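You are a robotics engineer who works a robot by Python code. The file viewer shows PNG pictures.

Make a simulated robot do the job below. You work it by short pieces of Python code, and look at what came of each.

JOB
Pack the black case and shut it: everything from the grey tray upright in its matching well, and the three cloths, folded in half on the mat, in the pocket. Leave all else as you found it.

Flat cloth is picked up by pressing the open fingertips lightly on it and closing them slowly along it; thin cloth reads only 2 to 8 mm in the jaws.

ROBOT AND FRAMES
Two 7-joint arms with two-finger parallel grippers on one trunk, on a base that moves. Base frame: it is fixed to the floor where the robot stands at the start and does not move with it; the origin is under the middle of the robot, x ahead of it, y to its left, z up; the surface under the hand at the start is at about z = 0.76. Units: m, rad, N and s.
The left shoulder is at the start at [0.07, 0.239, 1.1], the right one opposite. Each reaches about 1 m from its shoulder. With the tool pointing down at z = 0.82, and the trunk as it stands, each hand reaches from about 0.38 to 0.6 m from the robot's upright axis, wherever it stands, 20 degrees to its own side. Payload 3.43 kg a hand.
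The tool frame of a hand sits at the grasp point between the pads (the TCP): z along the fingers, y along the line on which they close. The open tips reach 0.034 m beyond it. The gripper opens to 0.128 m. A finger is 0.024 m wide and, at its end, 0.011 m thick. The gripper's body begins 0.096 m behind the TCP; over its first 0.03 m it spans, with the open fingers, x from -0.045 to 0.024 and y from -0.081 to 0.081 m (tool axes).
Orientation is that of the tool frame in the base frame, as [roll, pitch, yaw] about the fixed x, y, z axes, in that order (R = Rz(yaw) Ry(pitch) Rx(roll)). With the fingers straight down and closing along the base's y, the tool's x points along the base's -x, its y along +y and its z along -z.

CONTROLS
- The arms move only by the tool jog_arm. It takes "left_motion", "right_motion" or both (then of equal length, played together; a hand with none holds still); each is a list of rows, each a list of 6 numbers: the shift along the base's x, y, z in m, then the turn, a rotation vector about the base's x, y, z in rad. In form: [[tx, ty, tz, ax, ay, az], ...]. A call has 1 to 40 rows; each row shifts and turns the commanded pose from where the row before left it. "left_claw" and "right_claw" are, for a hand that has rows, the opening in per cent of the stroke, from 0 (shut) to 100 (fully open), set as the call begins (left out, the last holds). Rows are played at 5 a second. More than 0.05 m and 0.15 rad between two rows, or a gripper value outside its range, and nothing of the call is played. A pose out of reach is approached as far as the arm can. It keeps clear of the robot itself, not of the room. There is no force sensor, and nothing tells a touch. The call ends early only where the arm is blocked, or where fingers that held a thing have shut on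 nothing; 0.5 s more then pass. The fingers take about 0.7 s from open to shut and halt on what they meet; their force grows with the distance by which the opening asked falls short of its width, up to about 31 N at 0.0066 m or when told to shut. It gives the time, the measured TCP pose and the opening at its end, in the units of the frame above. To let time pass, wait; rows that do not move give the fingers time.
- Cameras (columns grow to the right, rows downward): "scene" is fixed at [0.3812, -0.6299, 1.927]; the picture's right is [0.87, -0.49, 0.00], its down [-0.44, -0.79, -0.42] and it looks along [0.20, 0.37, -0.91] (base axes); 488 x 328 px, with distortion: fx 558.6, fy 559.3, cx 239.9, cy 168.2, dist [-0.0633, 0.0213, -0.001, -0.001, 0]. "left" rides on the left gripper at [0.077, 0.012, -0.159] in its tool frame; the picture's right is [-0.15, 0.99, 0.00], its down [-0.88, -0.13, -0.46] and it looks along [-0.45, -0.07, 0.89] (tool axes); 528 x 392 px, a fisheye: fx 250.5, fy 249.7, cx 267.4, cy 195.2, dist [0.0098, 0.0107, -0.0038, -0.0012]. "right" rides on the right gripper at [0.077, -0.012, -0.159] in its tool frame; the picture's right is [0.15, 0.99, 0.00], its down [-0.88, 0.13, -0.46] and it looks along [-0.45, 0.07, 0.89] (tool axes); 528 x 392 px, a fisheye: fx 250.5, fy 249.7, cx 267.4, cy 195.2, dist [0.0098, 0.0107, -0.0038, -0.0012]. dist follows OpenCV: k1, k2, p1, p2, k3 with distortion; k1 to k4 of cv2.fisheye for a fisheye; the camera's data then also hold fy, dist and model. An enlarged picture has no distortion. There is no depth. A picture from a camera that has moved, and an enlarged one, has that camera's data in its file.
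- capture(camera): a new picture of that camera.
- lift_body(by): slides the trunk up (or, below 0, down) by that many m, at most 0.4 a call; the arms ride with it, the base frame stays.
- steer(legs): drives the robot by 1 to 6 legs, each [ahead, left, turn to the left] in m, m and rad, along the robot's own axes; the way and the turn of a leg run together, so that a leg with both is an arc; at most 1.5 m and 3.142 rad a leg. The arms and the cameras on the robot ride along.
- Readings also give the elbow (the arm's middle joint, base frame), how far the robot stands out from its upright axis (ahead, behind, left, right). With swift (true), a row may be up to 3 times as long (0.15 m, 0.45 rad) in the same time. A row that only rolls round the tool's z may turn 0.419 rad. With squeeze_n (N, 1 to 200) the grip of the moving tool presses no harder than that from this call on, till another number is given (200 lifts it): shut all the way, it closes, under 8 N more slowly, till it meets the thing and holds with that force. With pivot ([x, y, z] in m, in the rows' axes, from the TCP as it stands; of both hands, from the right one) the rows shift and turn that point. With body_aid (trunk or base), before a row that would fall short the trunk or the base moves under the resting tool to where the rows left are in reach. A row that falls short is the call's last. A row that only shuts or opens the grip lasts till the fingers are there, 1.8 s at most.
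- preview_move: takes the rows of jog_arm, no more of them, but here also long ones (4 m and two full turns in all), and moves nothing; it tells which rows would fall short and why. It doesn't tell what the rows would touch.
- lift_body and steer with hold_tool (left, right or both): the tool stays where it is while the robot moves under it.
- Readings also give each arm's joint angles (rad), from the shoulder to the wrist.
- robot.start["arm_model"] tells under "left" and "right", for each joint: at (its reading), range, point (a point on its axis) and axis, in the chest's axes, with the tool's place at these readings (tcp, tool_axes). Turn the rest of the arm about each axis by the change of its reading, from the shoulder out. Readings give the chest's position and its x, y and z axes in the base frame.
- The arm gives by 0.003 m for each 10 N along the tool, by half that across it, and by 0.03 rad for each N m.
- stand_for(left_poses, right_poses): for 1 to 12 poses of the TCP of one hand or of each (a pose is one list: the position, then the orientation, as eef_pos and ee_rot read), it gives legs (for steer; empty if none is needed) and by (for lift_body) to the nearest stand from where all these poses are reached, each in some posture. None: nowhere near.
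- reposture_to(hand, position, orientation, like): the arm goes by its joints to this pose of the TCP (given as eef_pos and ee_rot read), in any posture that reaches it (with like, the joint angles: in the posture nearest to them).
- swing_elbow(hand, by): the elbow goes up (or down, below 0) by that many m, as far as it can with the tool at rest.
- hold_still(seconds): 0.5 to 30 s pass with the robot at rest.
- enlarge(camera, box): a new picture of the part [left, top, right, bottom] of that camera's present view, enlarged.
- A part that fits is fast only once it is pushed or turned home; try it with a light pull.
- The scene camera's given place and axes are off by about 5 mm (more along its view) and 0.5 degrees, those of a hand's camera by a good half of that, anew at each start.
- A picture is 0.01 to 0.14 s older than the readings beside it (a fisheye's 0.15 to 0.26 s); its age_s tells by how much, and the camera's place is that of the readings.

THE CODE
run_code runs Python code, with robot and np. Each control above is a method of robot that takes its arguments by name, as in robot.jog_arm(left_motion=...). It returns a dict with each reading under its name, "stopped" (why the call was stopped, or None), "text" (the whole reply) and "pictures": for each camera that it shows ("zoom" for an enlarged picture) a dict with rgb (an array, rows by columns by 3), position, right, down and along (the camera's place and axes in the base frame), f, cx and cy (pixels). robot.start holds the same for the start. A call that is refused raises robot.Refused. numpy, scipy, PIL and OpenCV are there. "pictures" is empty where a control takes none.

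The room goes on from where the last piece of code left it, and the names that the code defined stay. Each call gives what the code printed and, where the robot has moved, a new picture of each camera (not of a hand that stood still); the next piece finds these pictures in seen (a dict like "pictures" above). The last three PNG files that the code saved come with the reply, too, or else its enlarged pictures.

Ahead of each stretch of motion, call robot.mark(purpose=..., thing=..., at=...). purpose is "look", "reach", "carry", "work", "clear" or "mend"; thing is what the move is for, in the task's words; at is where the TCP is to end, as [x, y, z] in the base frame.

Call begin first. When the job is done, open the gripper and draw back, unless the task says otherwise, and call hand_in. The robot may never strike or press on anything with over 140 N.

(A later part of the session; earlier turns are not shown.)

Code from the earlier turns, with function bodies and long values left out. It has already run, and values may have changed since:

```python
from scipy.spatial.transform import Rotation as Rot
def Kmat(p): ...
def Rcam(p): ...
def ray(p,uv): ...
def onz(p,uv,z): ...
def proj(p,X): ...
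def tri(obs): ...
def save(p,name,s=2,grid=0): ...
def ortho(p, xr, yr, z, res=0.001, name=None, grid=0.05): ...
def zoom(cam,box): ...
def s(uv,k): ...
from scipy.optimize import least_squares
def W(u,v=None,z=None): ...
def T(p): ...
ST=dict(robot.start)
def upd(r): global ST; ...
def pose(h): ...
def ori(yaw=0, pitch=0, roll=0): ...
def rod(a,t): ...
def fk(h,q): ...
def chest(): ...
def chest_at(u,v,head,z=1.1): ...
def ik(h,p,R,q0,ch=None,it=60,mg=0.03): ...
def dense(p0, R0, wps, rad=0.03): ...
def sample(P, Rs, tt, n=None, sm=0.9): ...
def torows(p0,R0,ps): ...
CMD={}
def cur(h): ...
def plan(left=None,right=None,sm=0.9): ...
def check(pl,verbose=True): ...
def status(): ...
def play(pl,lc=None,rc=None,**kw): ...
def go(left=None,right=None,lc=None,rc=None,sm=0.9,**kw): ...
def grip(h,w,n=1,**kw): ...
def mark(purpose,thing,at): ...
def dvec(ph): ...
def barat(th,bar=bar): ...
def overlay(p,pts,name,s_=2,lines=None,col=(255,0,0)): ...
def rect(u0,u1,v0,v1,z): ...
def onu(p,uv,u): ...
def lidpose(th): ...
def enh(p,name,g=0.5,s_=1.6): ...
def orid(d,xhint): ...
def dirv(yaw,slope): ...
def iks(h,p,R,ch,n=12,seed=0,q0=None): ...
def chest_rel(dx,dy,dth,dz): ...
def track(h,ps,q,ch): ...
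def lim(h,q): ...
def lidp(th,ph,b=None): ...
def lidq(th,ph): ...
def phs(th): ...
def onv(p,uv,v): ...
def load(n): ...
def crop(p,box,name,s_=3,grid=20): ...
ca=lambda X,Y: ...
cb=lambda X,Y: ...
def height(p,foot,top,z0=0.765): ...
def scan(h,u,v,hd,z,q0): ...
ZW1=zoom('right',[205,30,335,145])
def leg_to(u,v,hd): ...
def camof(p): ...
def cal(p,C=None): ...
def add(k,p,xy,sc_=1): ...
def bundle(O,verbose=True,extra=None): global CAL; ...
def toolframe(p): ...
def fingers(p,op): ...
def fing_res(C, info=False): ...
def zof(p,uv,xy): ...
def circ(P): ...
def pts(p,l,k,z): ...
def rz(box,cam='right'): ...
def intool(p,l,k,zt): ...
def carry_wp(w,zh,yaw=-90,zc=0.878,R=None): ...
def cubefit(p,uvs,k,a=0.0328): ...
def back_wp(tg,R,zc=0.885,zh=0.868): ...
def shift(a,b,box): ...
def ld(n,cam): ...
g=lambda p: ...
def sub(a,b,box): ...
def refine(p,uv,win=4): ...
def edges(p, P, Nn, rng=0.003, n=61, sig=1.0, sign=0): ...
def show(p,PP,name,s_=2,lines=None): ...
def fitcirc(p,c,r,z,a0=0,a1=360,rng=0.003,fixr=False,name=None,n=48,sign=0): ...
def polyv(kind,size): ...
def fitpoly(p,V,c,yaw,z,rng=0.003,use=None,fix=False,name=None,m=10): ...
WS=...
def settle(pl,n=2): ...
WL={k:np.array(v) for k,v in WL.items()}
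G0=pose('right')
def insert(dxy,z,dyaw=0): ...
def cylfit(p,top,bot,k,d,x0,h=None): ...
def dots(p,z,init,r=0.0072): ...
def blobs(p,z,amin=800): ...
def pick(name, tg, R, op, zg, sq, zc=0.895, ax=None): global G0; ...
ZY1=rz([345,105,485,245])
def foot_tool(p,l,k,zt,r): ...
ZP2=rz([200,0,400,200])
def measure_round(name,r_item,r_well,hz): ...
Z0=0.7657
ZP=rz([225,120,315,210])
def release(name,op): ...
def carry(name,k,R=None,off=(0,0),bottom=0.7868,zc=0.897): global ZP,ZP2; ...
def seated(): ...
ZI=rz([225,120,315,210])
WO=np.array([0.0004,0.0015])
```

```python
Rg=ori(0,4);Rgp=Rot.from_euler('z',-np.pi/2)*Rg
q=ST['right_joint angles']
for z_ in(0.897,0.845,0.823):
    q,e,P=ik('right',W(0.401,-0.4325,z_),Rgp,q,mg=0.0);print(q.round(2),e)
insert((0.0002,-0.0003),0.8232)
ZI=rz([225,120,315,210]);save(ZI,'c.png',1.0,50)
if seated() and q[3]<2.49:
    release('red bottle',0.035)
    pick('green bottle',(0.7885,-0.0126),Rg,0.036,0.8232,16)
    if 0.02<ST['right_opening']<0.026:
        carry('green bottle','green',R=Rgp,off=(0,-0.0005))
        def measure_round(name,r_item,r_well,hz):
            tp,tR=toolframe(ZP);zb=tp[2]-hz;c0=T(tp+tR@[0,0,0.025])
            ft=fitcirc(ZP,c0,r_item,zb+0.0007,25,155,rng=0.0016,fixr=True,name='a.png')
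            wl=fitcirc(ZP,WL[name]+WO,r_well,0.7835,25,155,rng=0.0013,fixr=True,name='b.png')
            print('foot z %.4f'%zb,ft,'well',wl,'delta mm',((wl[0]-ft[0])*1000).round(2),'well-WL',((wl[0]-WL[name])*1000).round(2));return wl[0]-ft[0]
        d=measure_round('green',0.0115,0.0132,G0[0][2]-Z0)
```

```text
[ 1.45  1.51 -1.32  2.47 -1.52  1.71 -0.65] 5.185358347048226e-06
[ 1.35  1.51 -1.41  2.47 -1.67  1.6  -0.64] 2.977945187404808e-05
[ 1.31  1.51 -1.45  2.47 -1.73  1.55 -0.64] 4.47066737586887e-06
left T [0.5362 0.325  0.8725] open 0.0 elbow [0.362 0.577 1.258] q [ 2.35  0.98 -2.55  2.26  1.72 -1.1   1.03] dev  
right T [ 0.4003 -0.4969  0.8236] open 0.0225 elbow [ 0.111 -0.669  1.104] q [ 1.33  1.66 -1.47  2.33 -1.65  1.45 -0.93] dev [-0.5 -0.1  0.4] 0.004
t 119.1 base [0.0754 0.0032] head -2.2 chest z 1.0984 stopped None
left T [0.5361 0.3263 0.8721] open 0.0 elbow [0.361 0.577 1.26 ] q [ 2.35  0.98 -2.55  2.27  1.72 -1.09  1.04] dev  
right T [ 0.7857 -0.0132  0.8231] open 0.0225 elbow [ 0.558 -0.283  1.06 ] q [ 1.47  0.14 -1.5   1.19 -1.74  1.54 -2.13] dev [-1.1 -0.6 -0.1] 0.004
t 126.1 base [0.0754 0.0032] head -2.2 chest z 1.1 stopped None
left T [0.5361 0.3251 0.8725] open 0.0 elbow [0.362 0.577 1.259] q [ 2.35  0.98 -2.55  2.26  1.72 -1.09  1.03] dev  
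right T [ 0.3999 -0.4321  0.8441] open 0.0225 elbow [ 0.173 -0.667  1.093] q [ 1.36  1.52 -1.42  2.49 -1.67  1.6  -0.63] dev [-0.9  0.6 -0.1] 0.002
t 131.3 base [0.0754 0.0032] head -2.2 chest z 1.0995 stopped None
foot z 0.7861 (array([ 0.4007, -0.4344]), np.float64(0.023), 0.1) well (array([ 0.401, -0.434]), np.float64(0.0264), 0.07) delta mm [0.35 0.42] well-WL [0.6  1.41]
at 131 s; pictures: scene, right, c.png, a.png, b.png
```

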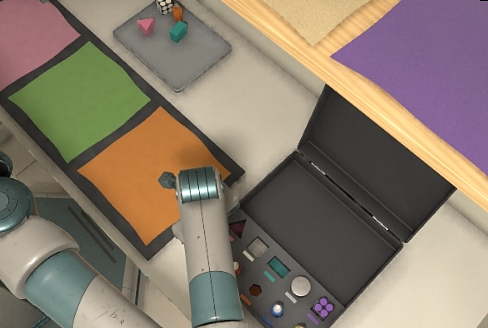

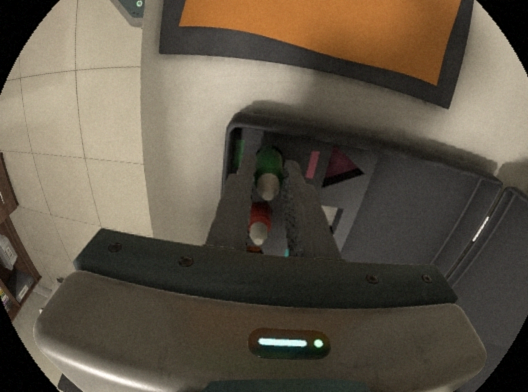

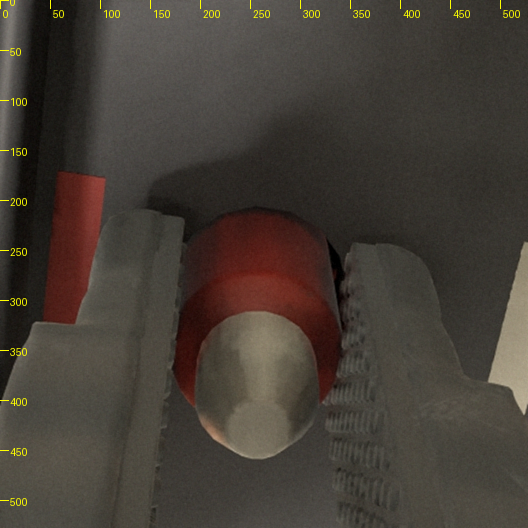

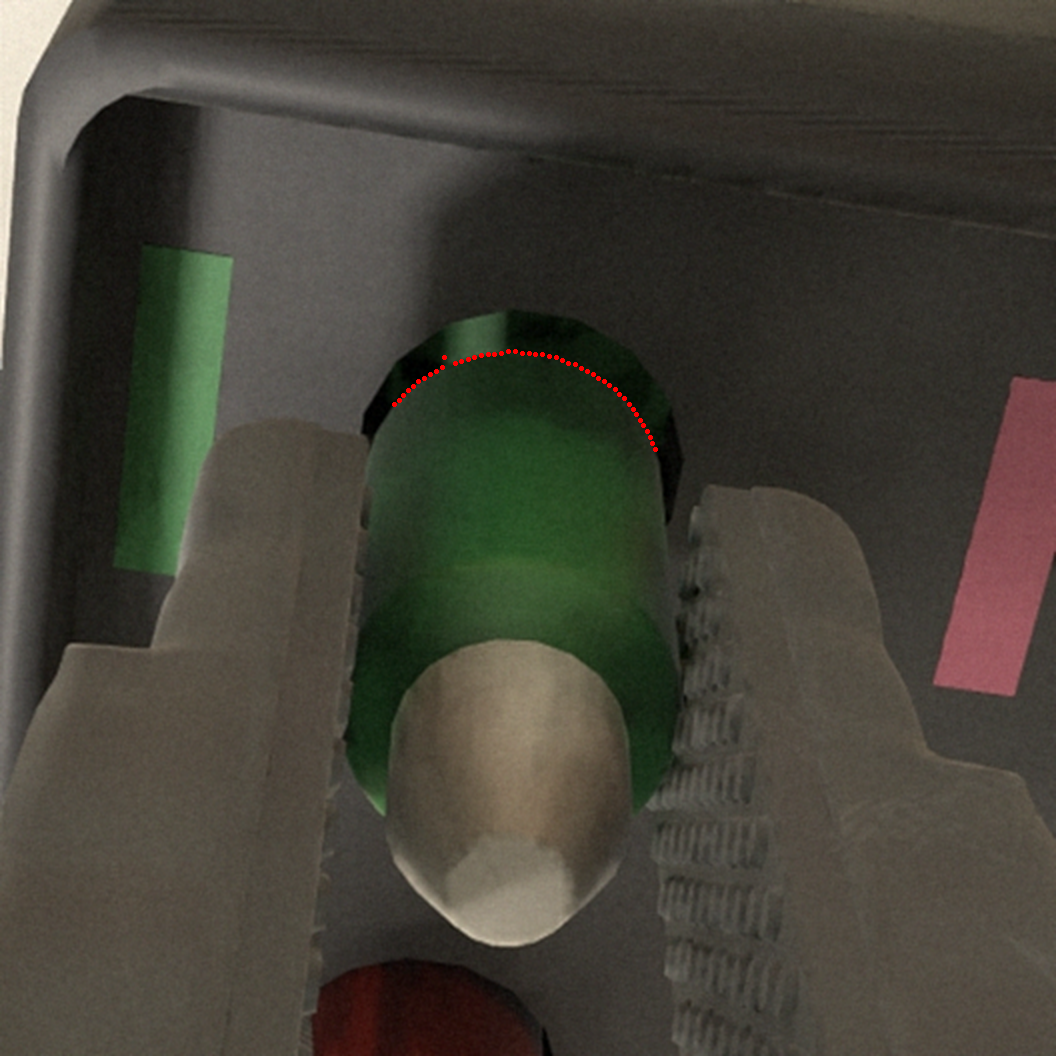

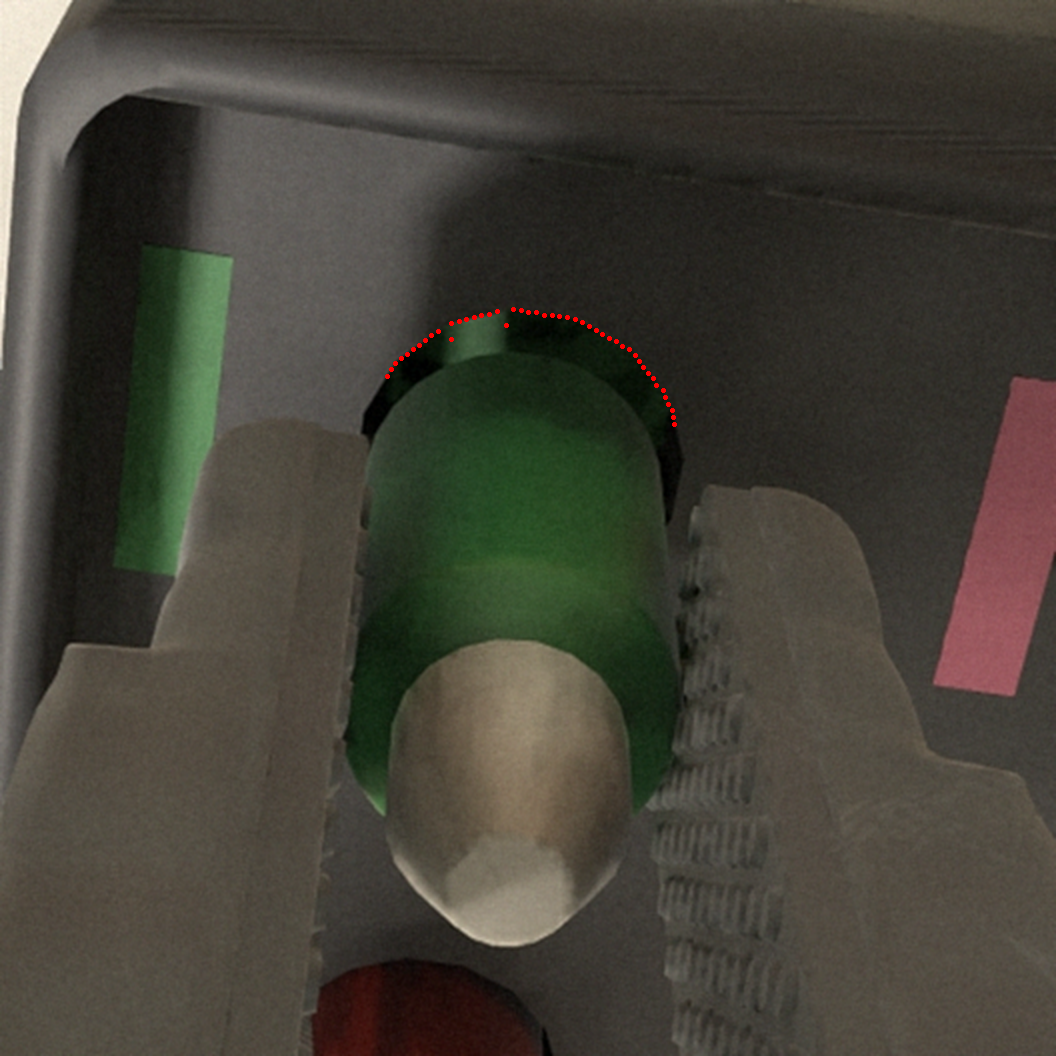

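```python
insert((0.0002,0.0),0.8238)
ZI=rz([225,120,315,210]);save(ZI,'c.png',1.0,50)
print('teal',height(cal(ZY1),s((70,398),2),s((140,449),2),Z0),height(cal(ZY1),s((190,392),2),s((279,441),2),Z0))
print('hex',height(cal(ZY1),s((262,643),2),s((428,766),2),Z0),height(cal(ZY1),s((197,718),2),s((293,835),2),Z0))
for zt in(0.797,0.798):print(fitpoly(ZY1,polyv('rect',(0.043,0.023)),(0.7348,0.047),11,zt,0.002,name='a.png'))
for zt in(0.808,0.812):
    P=pts(ZY1,[(303,781),(372,744),(428,766),(352,858),(293,835)],2,zt);print(zt,P[:,:2].round(4).tolist(),circ(P),pts(ZY1,[(406,848)],2,zt+0.012))
```

```text
left T [0.536  0.3252 0.8725] open 0.0 elbow [0.362 0.577 1.259] q [ 2.35  0.98 -2.55  2.26  1.72 -1.09  1.03] dev  
right T [ 0.4002 -0.4325  0.8237] open 0.0225 elbow [ 0.174 -0.668  1.089] q [ 1.31  1.51 -1.45  2.48 -1.73  1.55 -0.63] dev [-0.8  0.2 -0.1] 0.002
t 132.5 base [0.0754 0.0032] head -2.2 chest z 1.0995 stopped None
teal (array([0.7163, 0.0319, 0.7657]), np.float64(0.7993254577324953)) (array([0.7118, 0.0538, 0.7657]), np.float64(0.799022839518728))
hex (array([0.7595, 0.0878, 0.7657]), np.float64(0.8178154243526949)) (array([0.7786, 0.0811, 0.7657]), np.float64(0.807931071726546))
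(array([0.7355, 0.0476]), np.float64(10.7), 'grow 0.37', 0.18)
(array([0.7351, 0.047 ]), np.float64(10.7), 'grow 0.27', 0.15)
0.808 [[0.768, 0.0775], [0.7589, 0.0862], [0.7617, 0.098], [0.7826, 0.0933], [0.7793, 0.0805]] (array([0.7708, 0.0895]), np.float64(0.012404797331546074)) [0.7718 0.0912 0.82  ]
0.812 [[0.7659, 0.0744], [0.757, 0.0829], [0.7597, 0.0944], [0.7801, 0.0899], [0.7769, 0.0773]] (array([0.7686, 0.0862]), np.float64(0.012120510079646596)) [0.7694 0.0875 0.824 ]
at 133 s; pictures: scene, right, c.png, a.png
```

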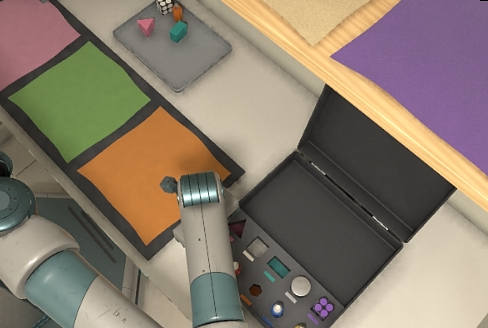

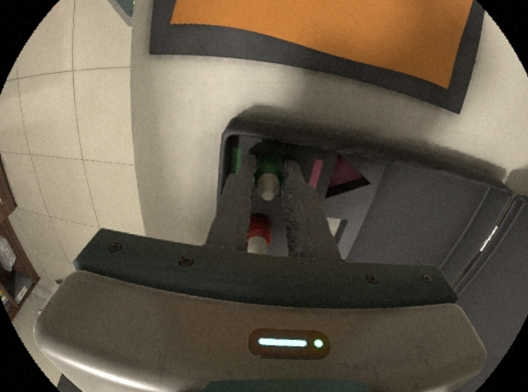

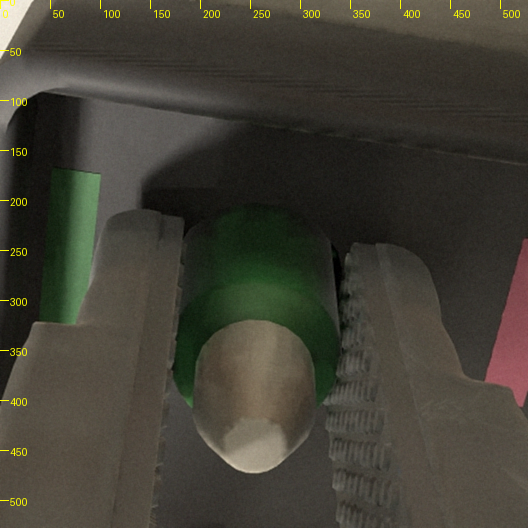

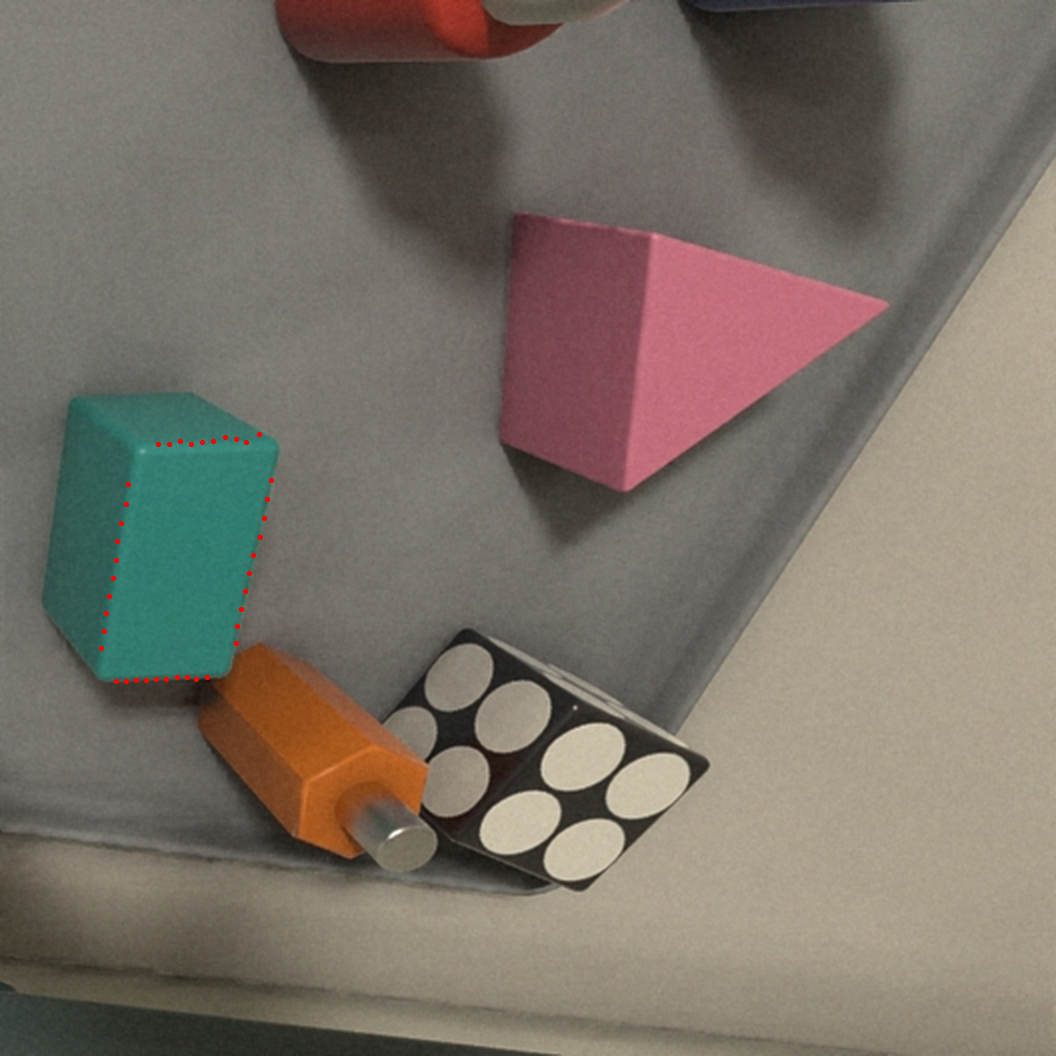

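```python
release('green bottle',0.035)
pick('teal block',(0.735,0.047),ori(10.7),0.036,0.8203,22)
ZG=rz([225,120,315,210]);ZY3=rz([290,120,420,250])
if 0.02<ST['right_opening']<0.027:
    carry('teal block','teal',R=ori(-90.2),off=(0,-0.0008))
    ZP=rz([215,105,325,215]);save(ZP,'a.png',2,50);save(ZY3,'b.png',2,50)
```

```text
left T [0.5362 0.3263 0.872 ] open 0.0 elbow [0.362 0.576 1.262] q [ 2.35  0.98 -2.56  2.27  1.71 -1.09  1.04] dev  
right T [0.7341 0.0464 0.8204] open 0.0231 elbow [ 0.559 -0.248  1.056] q [ 1.46  0.06 -1.5   1.24 -1.7   1.59 -2.19] dev [-0.9 -0.6  0.1] 0.003
t 139.4 base [0.0754 0.0032] head -2.2 chest z 1.1014 stopped None
left T [0.5361 0.3249 0.8726] open 0.0 elbow [0.363 0.575 1.261] q [ 2.35  0.98 -2.56  2.26  1.72 -1.09  1.04] dev  
right T [ 0.4693 -0.5605  0.8412] open 0.0231 elbow [ 0.146 -0.669  1.1  ] q [ 1.28  1.58 -1.35  2.04 -1.6   1.5  -1.14] dev [-1.  -1.6 -0.3] 0.005
t 144.5 base [0.0754 0.0032] head -2.2 chest z 1.1014 stopped None
at 145 s; pictures: scene, right, a.png, b.png
```

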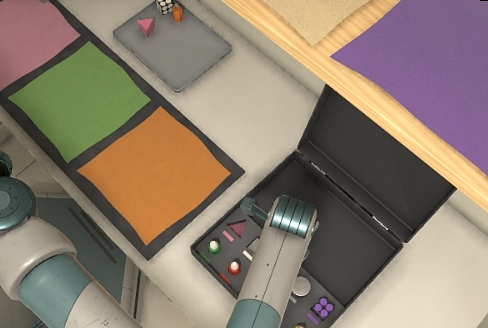

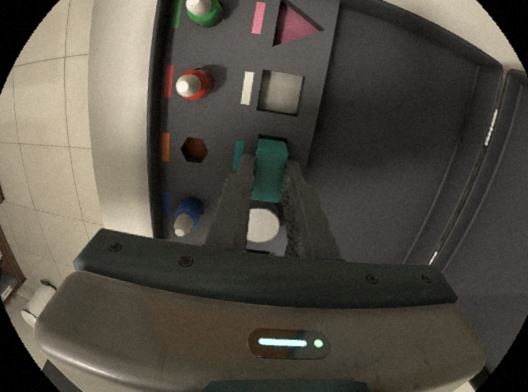

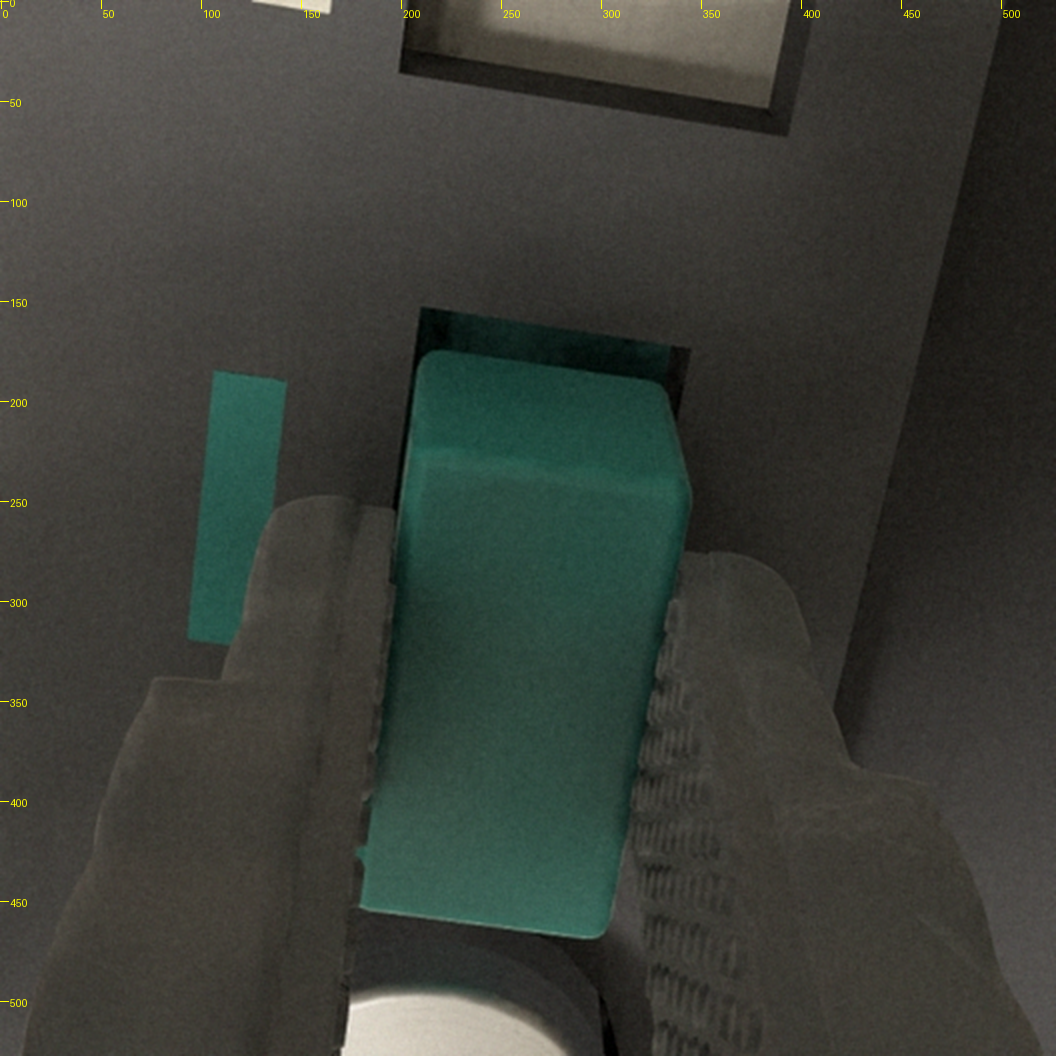

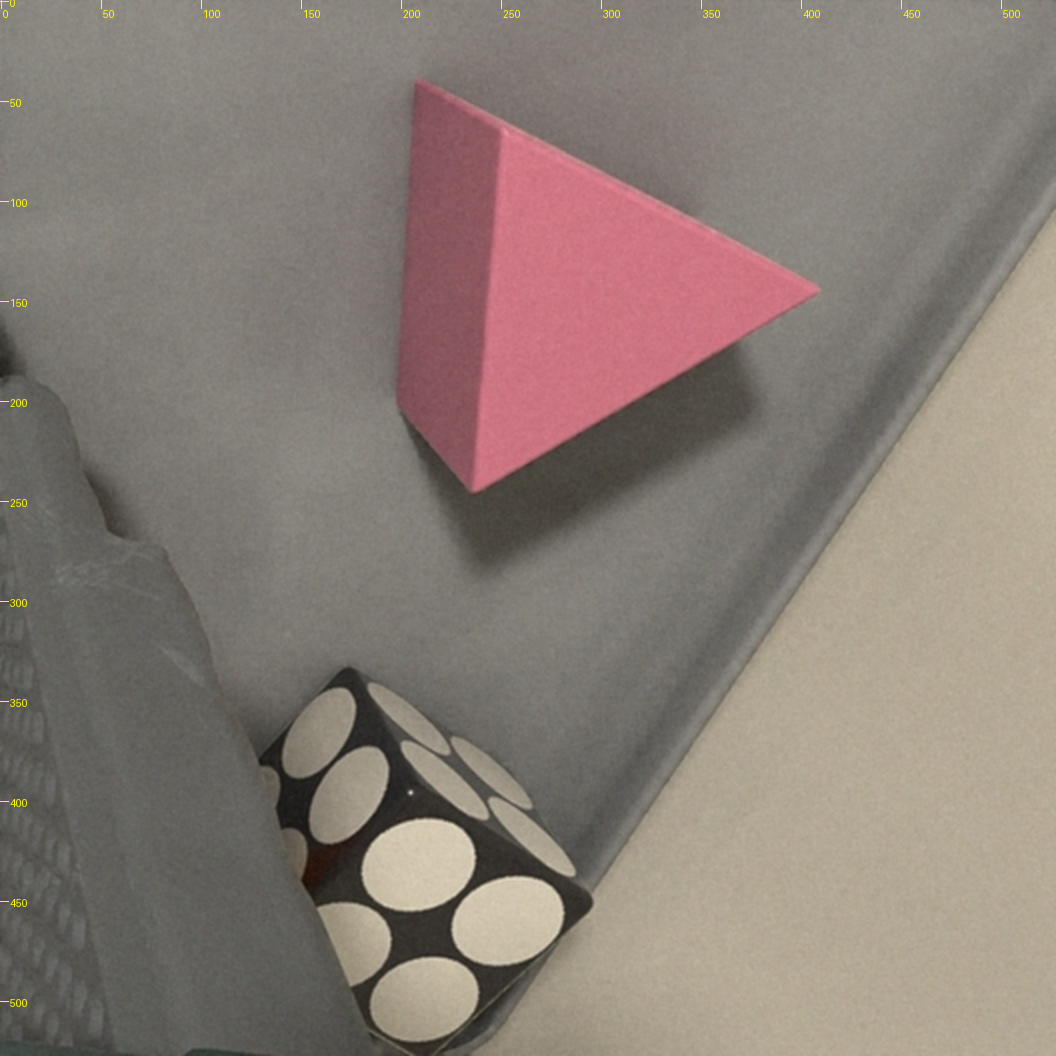

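```python
tp,tR=toolframe(ZP);hz=G0[0][2]-Z0;zb=tp[2]-hz;zt=zb+0.0333
we=pts(ZP,[(420,306),(692,348)],2,0.7835);print('well edge',we.mean(0),np.degrees(np.arctan2(*(we[1]-we[0])[1::-1])),'centre',we.mean(0)[:2]-[0,0.0231])
b=pts(ZP,[(440,350),(655,380)],2,zb+0.001);print('foot edge',b.mean(0),np.degrees(np.arctan2(*(b[1]-b[0])[1::-1])),'sides',pts(ZP,[(417,372),(671,400)],2,zb+0.003))
t=pts(ZP,[(365,908),(595,938)],2,zt-0.0005);print('far top',t.mean(0),np.degrees(np.arctan2(*(t[1]-t[0])[1::-1])),'len',b.mean(0)[1]-t.mean(0)[1],'centre v',(b.mean(0)[1]+t.mean(0)[1])/2)
print('right side top',pts(ZP,[(692,500),(612,915)],2,zt-0.001),T(tp))
```

```text
well edge [ 0.4708 -0.5359  0.7835] -0.08224220269367735 centre [ 0.4708 -0.559 ]
foot edge [ 0.4703 -0.5388  0.787 ] 0.6843544737603608 sides [[ 0.4581 -0.5408  0.789 ]
 [ 0.4823 -0.5398  0.789 ]]
far top [ 0.4705 -0.5825  0.8188] 0.18819625986031552 len 0.04373037099170762 centre v -0.5606283849921779
right side top [[ 0.4821 -0.5402  0.8183]
 [ 0.4823 -0.5801  0.8183]] [ 0.4701 -0.5603  0.8407]
at 145 s; pictures: none, as the robot has not moved
```

```python
def nudge(dxy,dz,dyaw=0):
    p,R=cur('right');R2_=Rot.from_euler('z',np.radians(dyaw))*R
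    play({'right':[(p+W(dxy[0],dxy[1],dz),R2_)]*3});status()
nudge((0.0004,0.0012),-0.002,-0.3)
ZP=rz([215,105,325,215]);save(ZP,'a.png',2,50)
tp,tR=toolframe(ZP);zb=tp[2]-hz;zt=zb+0.0333
wl=fitpoly(ZP,WS['teal'],(0.4708,-0.559),0,0.7835,0.0012,use=[2],fix=True)
b=pts(ZP,[(440,350),(655,380)],2,zb+0.001).mean(0);t=pts(ZP,[(365,908),(595,938)],2,zt-0.0005).mean(0);print(wl,b,t,(b+t)/2)
```

```text
left T [0.5361 0.3249 0.8726] open 0.0 elbow [0.363 0.575 1.262] q [ 2.35  0.98 -2.56  2.26  1.72 -1.09  1.04] dev  
right T [ 0.4703 -0.5581  0.8393] open 0.0231 elbow [ 0.148 -0.669  1.1  ] q [ 1.28  1.57 -1.35  2.04 -1.6   1.5  -1.13] dev [-0.4 -0.4 -0.2] 0.004
t 145.2 base [0.0754 0.0032] head -2.2 chest z 1.1014 stopped None
(array([ 0.3557, -0.5598]), np.float64(-0.0), 'grow 0.00', 0.01) [ 0.4714 -0.5364  0.785 ] [ 0.4712 -0.5802  0.8168] [ 0.4713 -0.5583  0.8009]
at 145 s; pictures: scene, a.png
```

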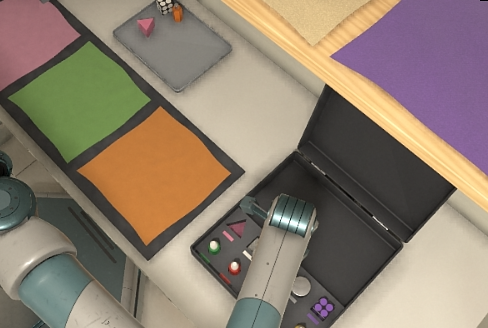

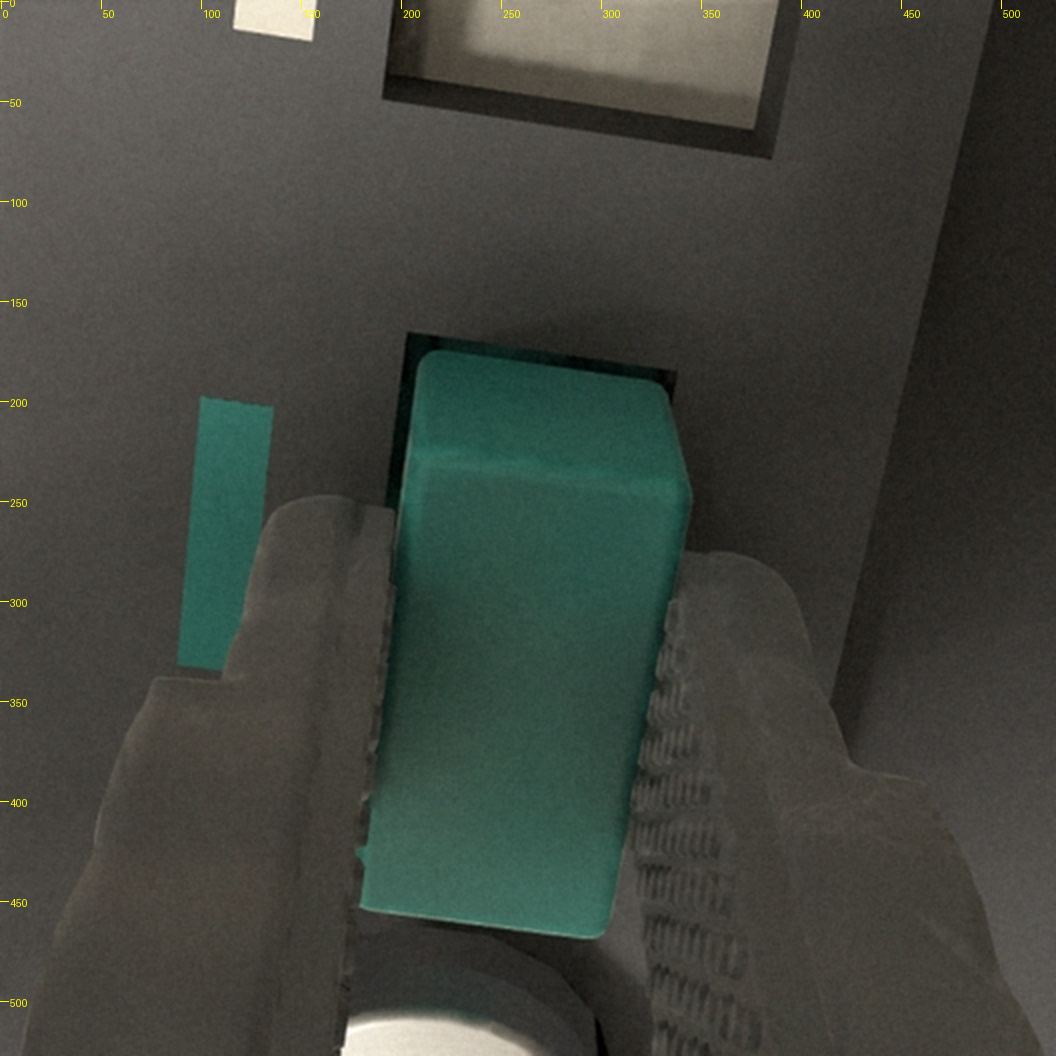

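```python
we=pts(ZP,[(407,331),(678,372)],2,0.7835).mean(0);d=we[:2]-[0,0.0231]-((b+t)/2)[:2];print(we,d*1000)
insert((float(np.clip(d[0],-.001,.001))-0.0001,float(np.clip(d[1],-.001,.001))-0.0004),0.8212)
ZI=rz([215,105,325,215]);save(ZI,'a.png',1.3,50)
for zt_ in(0.796,):print(fitpoly(ZY3,polyv('tri',0.043),(0.6873,0.1186),-5.2,zt_,0.002,name='b.png'))
print(pts(ZY3,[(419,865),(508,920),(424,999)],2,0.7985))
```

```text
[ 0.4708 -0.5356  0.7835] [-0.4727 -0.3889]
left T [0.5361 0.3249 0.8726] open 0.0 elbow [0.363 0.575 1.261] q [ 2.35  0.98 -2.56  2.26  1.72 -1.09  1.04] dev  
right T [ 0.4696 -0.5582  0.8212] open 0.0231 elbow [ 0.149 -0.669  1.098] q [ 1.25  1.57 -1.37  2.04 -1.63  1.46 -1.13] dev [-0.5  0.3 -0. ] 0.003
t 146.6 base [0.0754 0.0032] head -2.2 chest z 1.1015 stopped None
(array([0.6869, 0.1184]), np.float64(-5.3), 'grow 0.22', 0.04)
[[0.7607 0.1345 0.7985]
 [0.7647 0.1501 0.7985]
 [0.7806 0.1459 0.7985]]
at 147 s; pictures: scene, right, a.png, b.png
```

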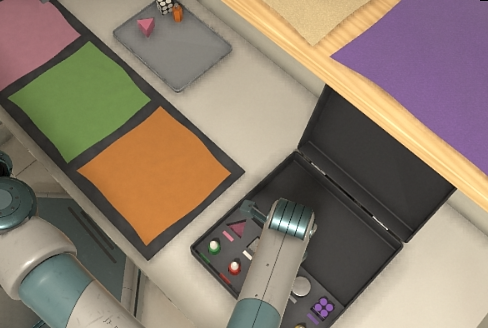

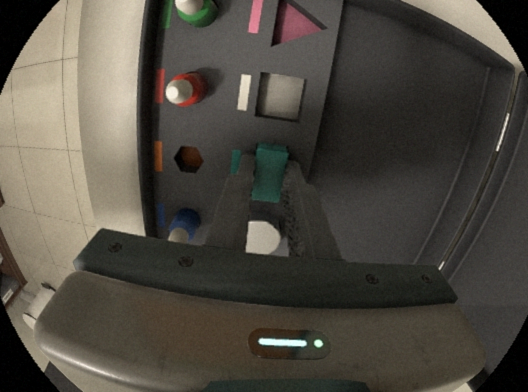

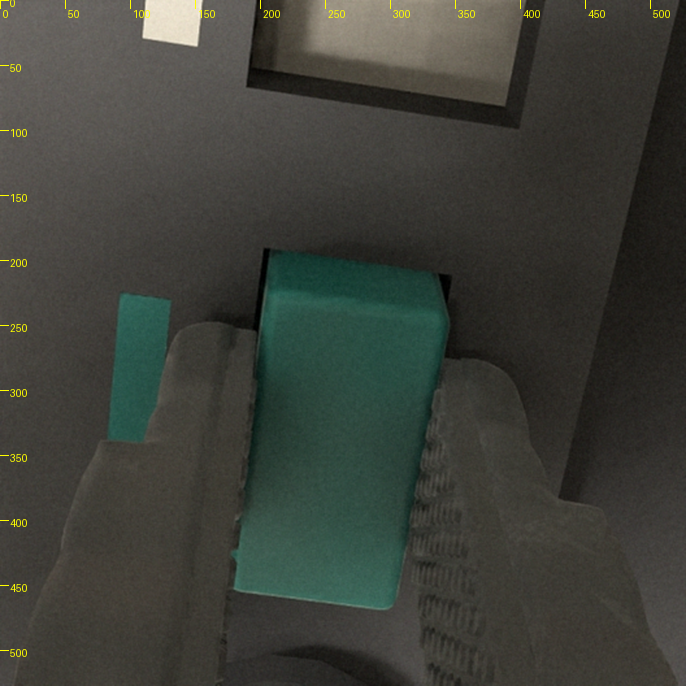

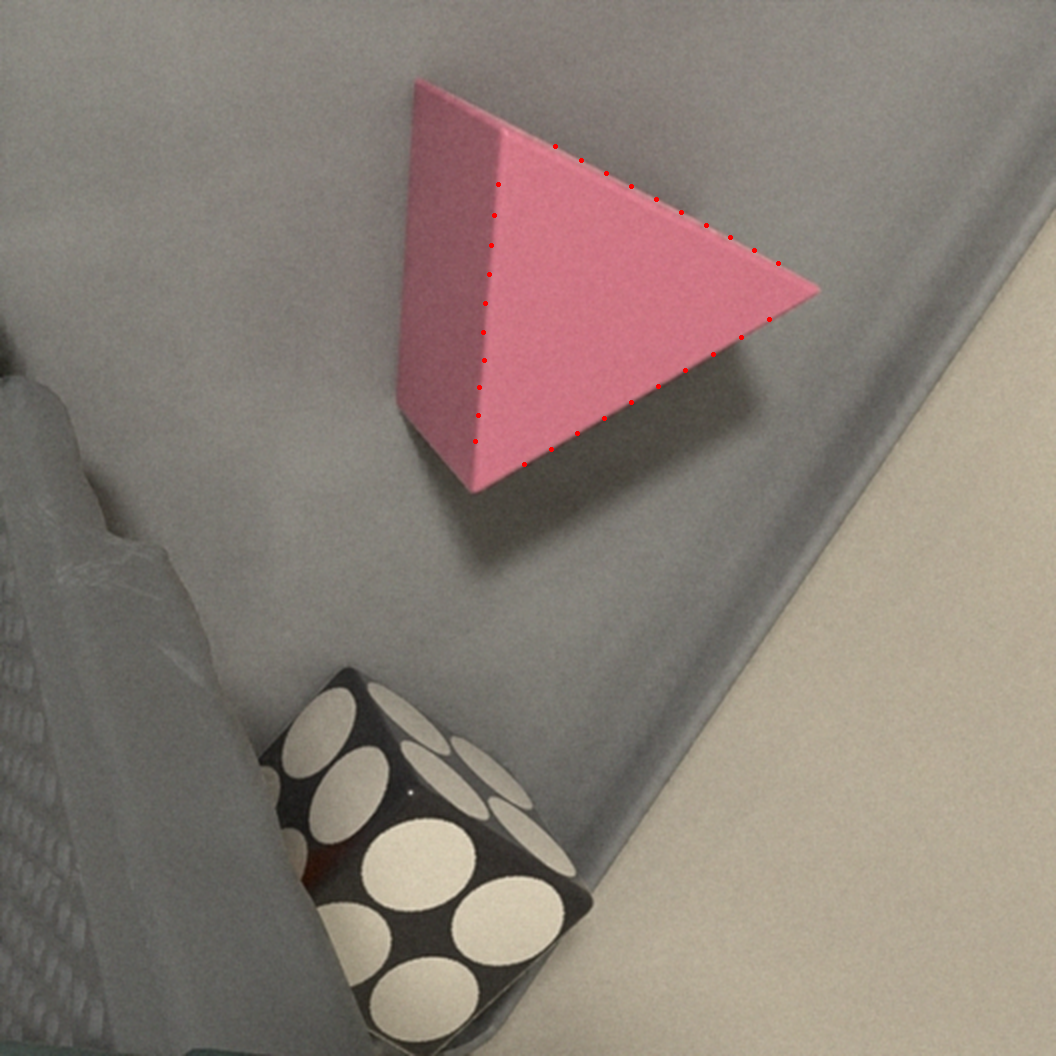

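```python
release('teal block',0.036)
pick('pink prism',(0.6846,0.1242),ori(24.7),0.051,0.8192,20)
ZG=rz([215,105,325,215]);ZY4=rz([150,150,300,260]);save(ZG,'c.png',1.5,50)
if 0.033<ST['right_opening']<0.04:
    carry('pink prism','pink',R=ori(-90.2),off=(0.0061,-0.0008),bottom=0.7865)
    ZP=rz([215,105,325,215]);save(ZP,'a.png',2,50);save(ZY4,'b.png',2,50)
```

```text
left T [0.5363 0.3264 0.872 ] open 0.0 elbow [0.362 0.577 1.26 ] q [ 2.35  0.98 -2.55  2.27  1.71 -1.09  1.04] dev  
right T [0.6851 0.1239 0.8193] open 0.0364 elbow [ 0.556 -0.193  1.054] q [ 1.45 -0.07 -1.52  1.26 -1.7   1.59 -2.29] dev [ 0.5 -0.3  0.1] 0.007
t 154.7 base [0.0754 0.0032] head -2.2 chest z 1.1013 stopped None
left T [0.5361 0.3251 0.8725] open 0.0 elbow [0.362 0.577 1.259] q [ 2.35  0.98 -2.55  2.26  1.72 -1.1   1.04] dev  
right T [ 0.477  -0.4351  0.8405] open 0.0365 elbow [ 0.222 -0.66   1.08 ] q [ 1.32  1.39 -1.36  2.26 -1.63  1.57 -0.75] dev [ 0.1 -0.3  0.4] 0.007
t 160.6 base [0.0754 0.0032] head -2.2 chest z 1.0994 stopped None
at 161 s; pictures: scene, right, c.png, a.png, b.png
```

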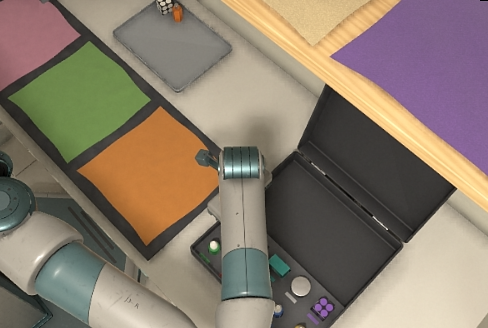

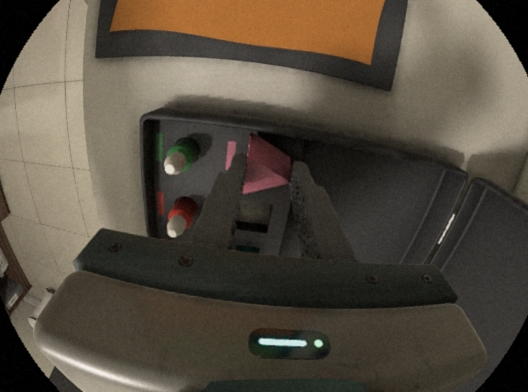

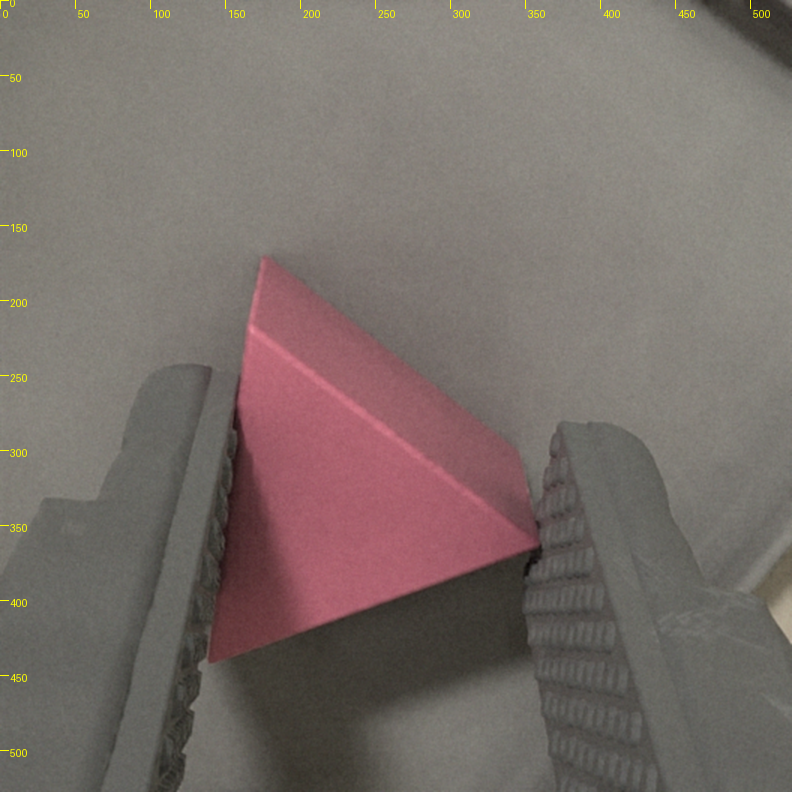

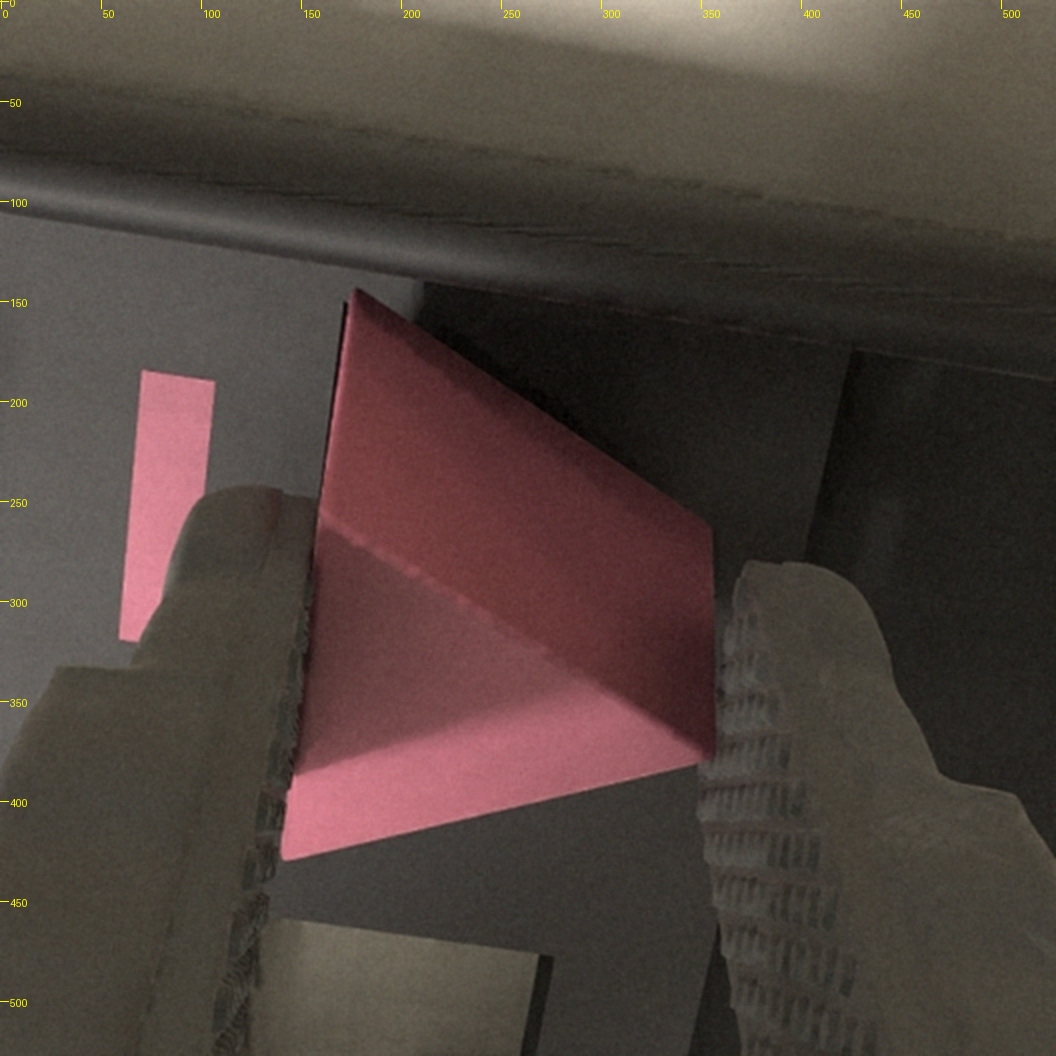

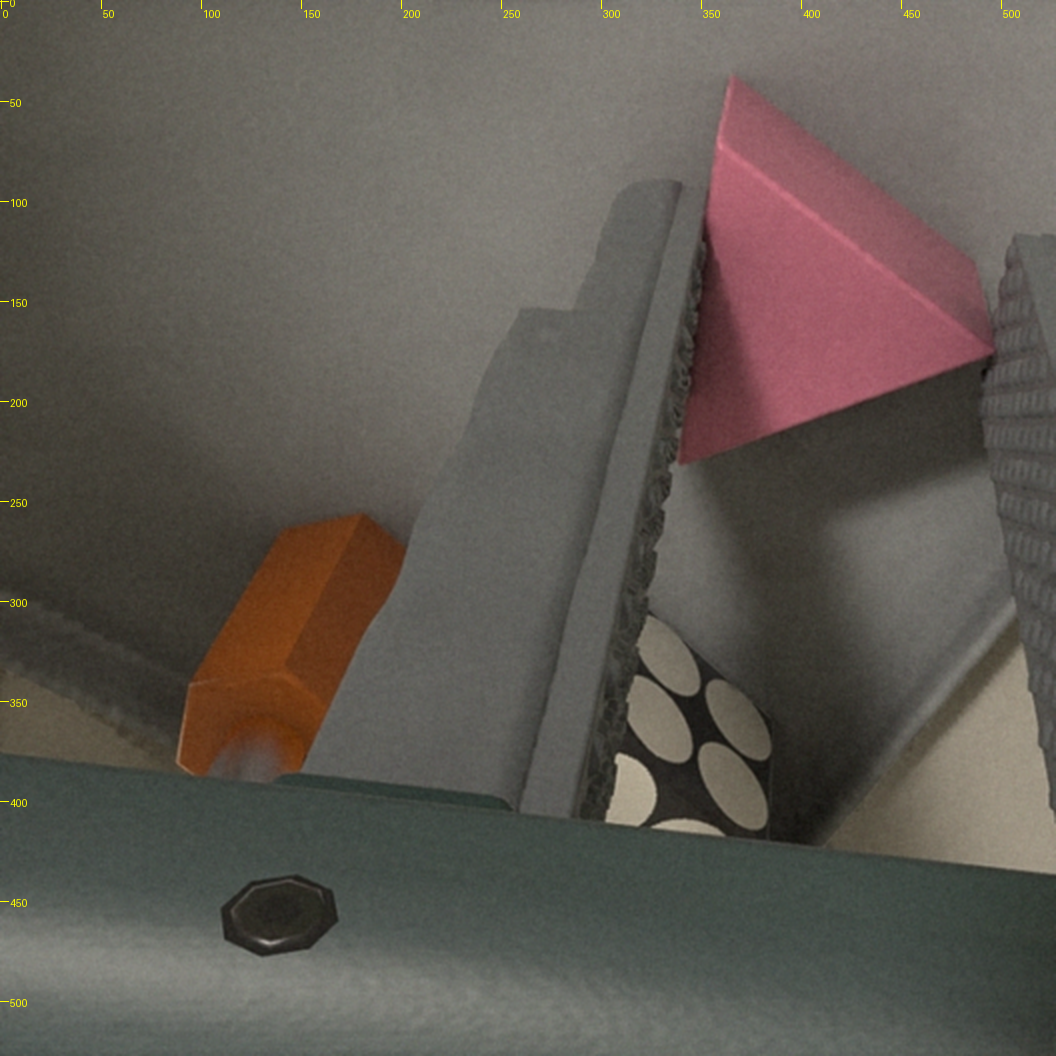

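```python
def prismfit(p,uvs,k,a=0.0428,h=0.031):
    Rr=a/3**.5;M=np.array([[a/2,-Rr/2,h/2],[0,Rr,h/2],[a/2,-Rr/2,-h/2],[0,Rr,-h/2],[-a/2,-Rr/2,-h/2]])
    tp,tR=toolframe(p);pc=cal(p);uv=np.array([s(x,k) for x in uvs])
    sol=least_squares(lambda x:(proj(pc,tp+(Rot.from_rotvec(x[3:]).apply(M)+x[:3])@tR.T)-uv).ravel(),[0,-0.006,0.04,0,0,0]);x=sol.x
    B=T(tp+(Rot.from_rotvec(x[3:]).apply(np.array([[a/2,-Rr/2,h/2],[0,Rr,h/2],[-a/2,-Rr/2,h/2]]))+x[:3])@tR.T)
    print(a,'centre',x[:3],'rot',np.degrees(x[3:]).round(1),'rms',np.sqrt((sol.fun**2).mean()).round(2),'foot',B.round(4).tolist(),B.mean(0));return x
for a in(0.042,0.0425,0.043):
    xg=prismfit(ZG,[(264,256),(521,453),(251,327),(540,545),(209,662)],1.5,a)
    xp=prismfit(ZP,[(356,288),(712,527),(322,512),(712,758),(283,860)],2,a)
print('label',pts(ZP,[(142,370),(215,381),(119,639)],2,0.7835),'ref',pts(ZW1,[(594,281),(640,290),(563,486)],2,0.7835))
print('white well FL',pts(ZP,[(555,956)],2,0.7835),'pink NL',pts(ZP,[(345,300)],2,0.7835))
```

```text
0.042 centre [ 0.0003 -0.0062  0.0366] rot [ 0.2 -0.3 -0.2] rms 0.7 foot [[0.6731, 0.0983, 0.7666], [0.6769, 0.1402, 0.7667], [0.7112, 0.116, 0.7667]] [0.6871 0.1182 0.7667]
0.042 centre [ 0.0036 -0.0063  0.0346] rot [ 0.3 21.3  0.1] rms 0.56 foot [[0.459, -0.4062, 0.7987], [0.4953, -0.4258, 0.7908], [0.4589, -0.4454, 0.7835]] [ 0.471  -0.4258  0.791 ]
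0.0425 centre [-0.0005 -0.0061  0.0387] rot [ 0.2 -0.1 -0.2] rms 0.62 foot [[0.6736, 0.0985, 0.7646], [0.6775, 0.1408, 0.7645], [0.7122, 0.1163, 0.7645]] [0.6878 0.1185 0.7646]
0.0425 centre [ 0.003  -0.0063  0.0364] rot [ 0.5 21.6  0.1] rms 0.65 foot [[0.4589, -0.4066, 0.7972], [0.4956, -0.4264, 0.789], [0.4587, -0.4462, 0.7816]] [ 0.471  -0.4264  0.7893]
0.043 centre [-0.0013 -0.0061  0.0408] rot [ 0.3  0.1 -0.2] rms 0.54 foot [[0.6741, 0.0986, 0.7626], [0.678, 0.1414, 0.7624], [0.7132, 0.1167, 0.7623]] [0.6884 0.1189 0.7624]
0.043 centre [ 0.0023 -0.0063  0.0381] rot [ 0.6 21.8  0.2] rms 0.8 foot [[0.4588, -0.407, 0.7958], [0.4959, -0.427, 0.7873], [0.4585, -0.4469, 0.7798]] [ 0.4711 -0.427   0.7876]
label [[ 0.4389 -0.4209  0.7835]
 [ 0.446  -0.4209  0.7835]
 [ 0.4388 -0.4491  0.7835]] ref [[ 0.4385 -0.4214  0.7835]
 [ 0.4457 -0.4215  0.7835]
 [ 0.4383 -0.4497  0.7835]]
white well FL [ 0.489  -0.4789  0.7835] pink NL [ 0.4575 -0.4112  0.7835]
at 161 s; pictures: none, as the robot has not moved
```

```python
xp=prismfit(ZP,[(356,288),(712,527),(322,512),(712,758),(283,860)],2,0.0423)
p,R=cur('right');pm,Rm=pose('right');c=p+R.apply(xp[:3]);print(T(c))
R2_=R*Rot.from_euler('y',-xp[4])
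cm=T(toolframe(ZP)[0]+toolframe(ZP)[1]@xp[:3]);print(cm)
c1=c+W(0.4710-cm[0],-0.4350-cm[1],0.802-cm[2])
mark('mend','pink prism',c1-R2_.apply(xp[:3]))
Rh=R*Rot.from_euler('y',-xp[4]/2);ch_=(c+c1)/2+[0,0,0.002]
r=play(settle(plan(right=[(ch_-Rh.apply(xp[:3]),Rh,0.004),(c1-R2_.apply(xp[:3]),R2_,0.004)],sm=0.6)));status()
ZP=rz([215,105,325,215]);save(ZP,'a.png',2,50)
```

```text
0.0423 centre [ 0.0032 -0.0063  0.0357] rot [ 0.4 21.4  0.1] rms 0.6 foot [[0.4589, -0.4065, 0.7978], [0.4955, -0.4261, 0.7897], [0.4588, -0.4458, 0.7824]] [ 0.471  -0.4261  0.79  ]
[ 0.4706 -0.4316  0.8044]
[ 0.4712 -0.4318  0.8044]
left T [0.536  0.3253 0.8725] open 0.0 elbow [0.361 0.577 1.257] q [ 2.36  0.98 -2.55  2.26  1.72 -1.1   1.03] dev  
right T [ 0.4765 -0.424   0.8366] open 0.0365 elbow [ 0.307 -0.631  1.067] q [ 1.4   1.18 -1.51  2.38 -1.84  1.9  -0.44] dev [-0.2  0.8  0.2] 0.005
t 162.1 base [0.0754 0.0032] head -2.2 chest z 1.0969 stopped None
at 162 s; pictures: scene, right, a.png
```

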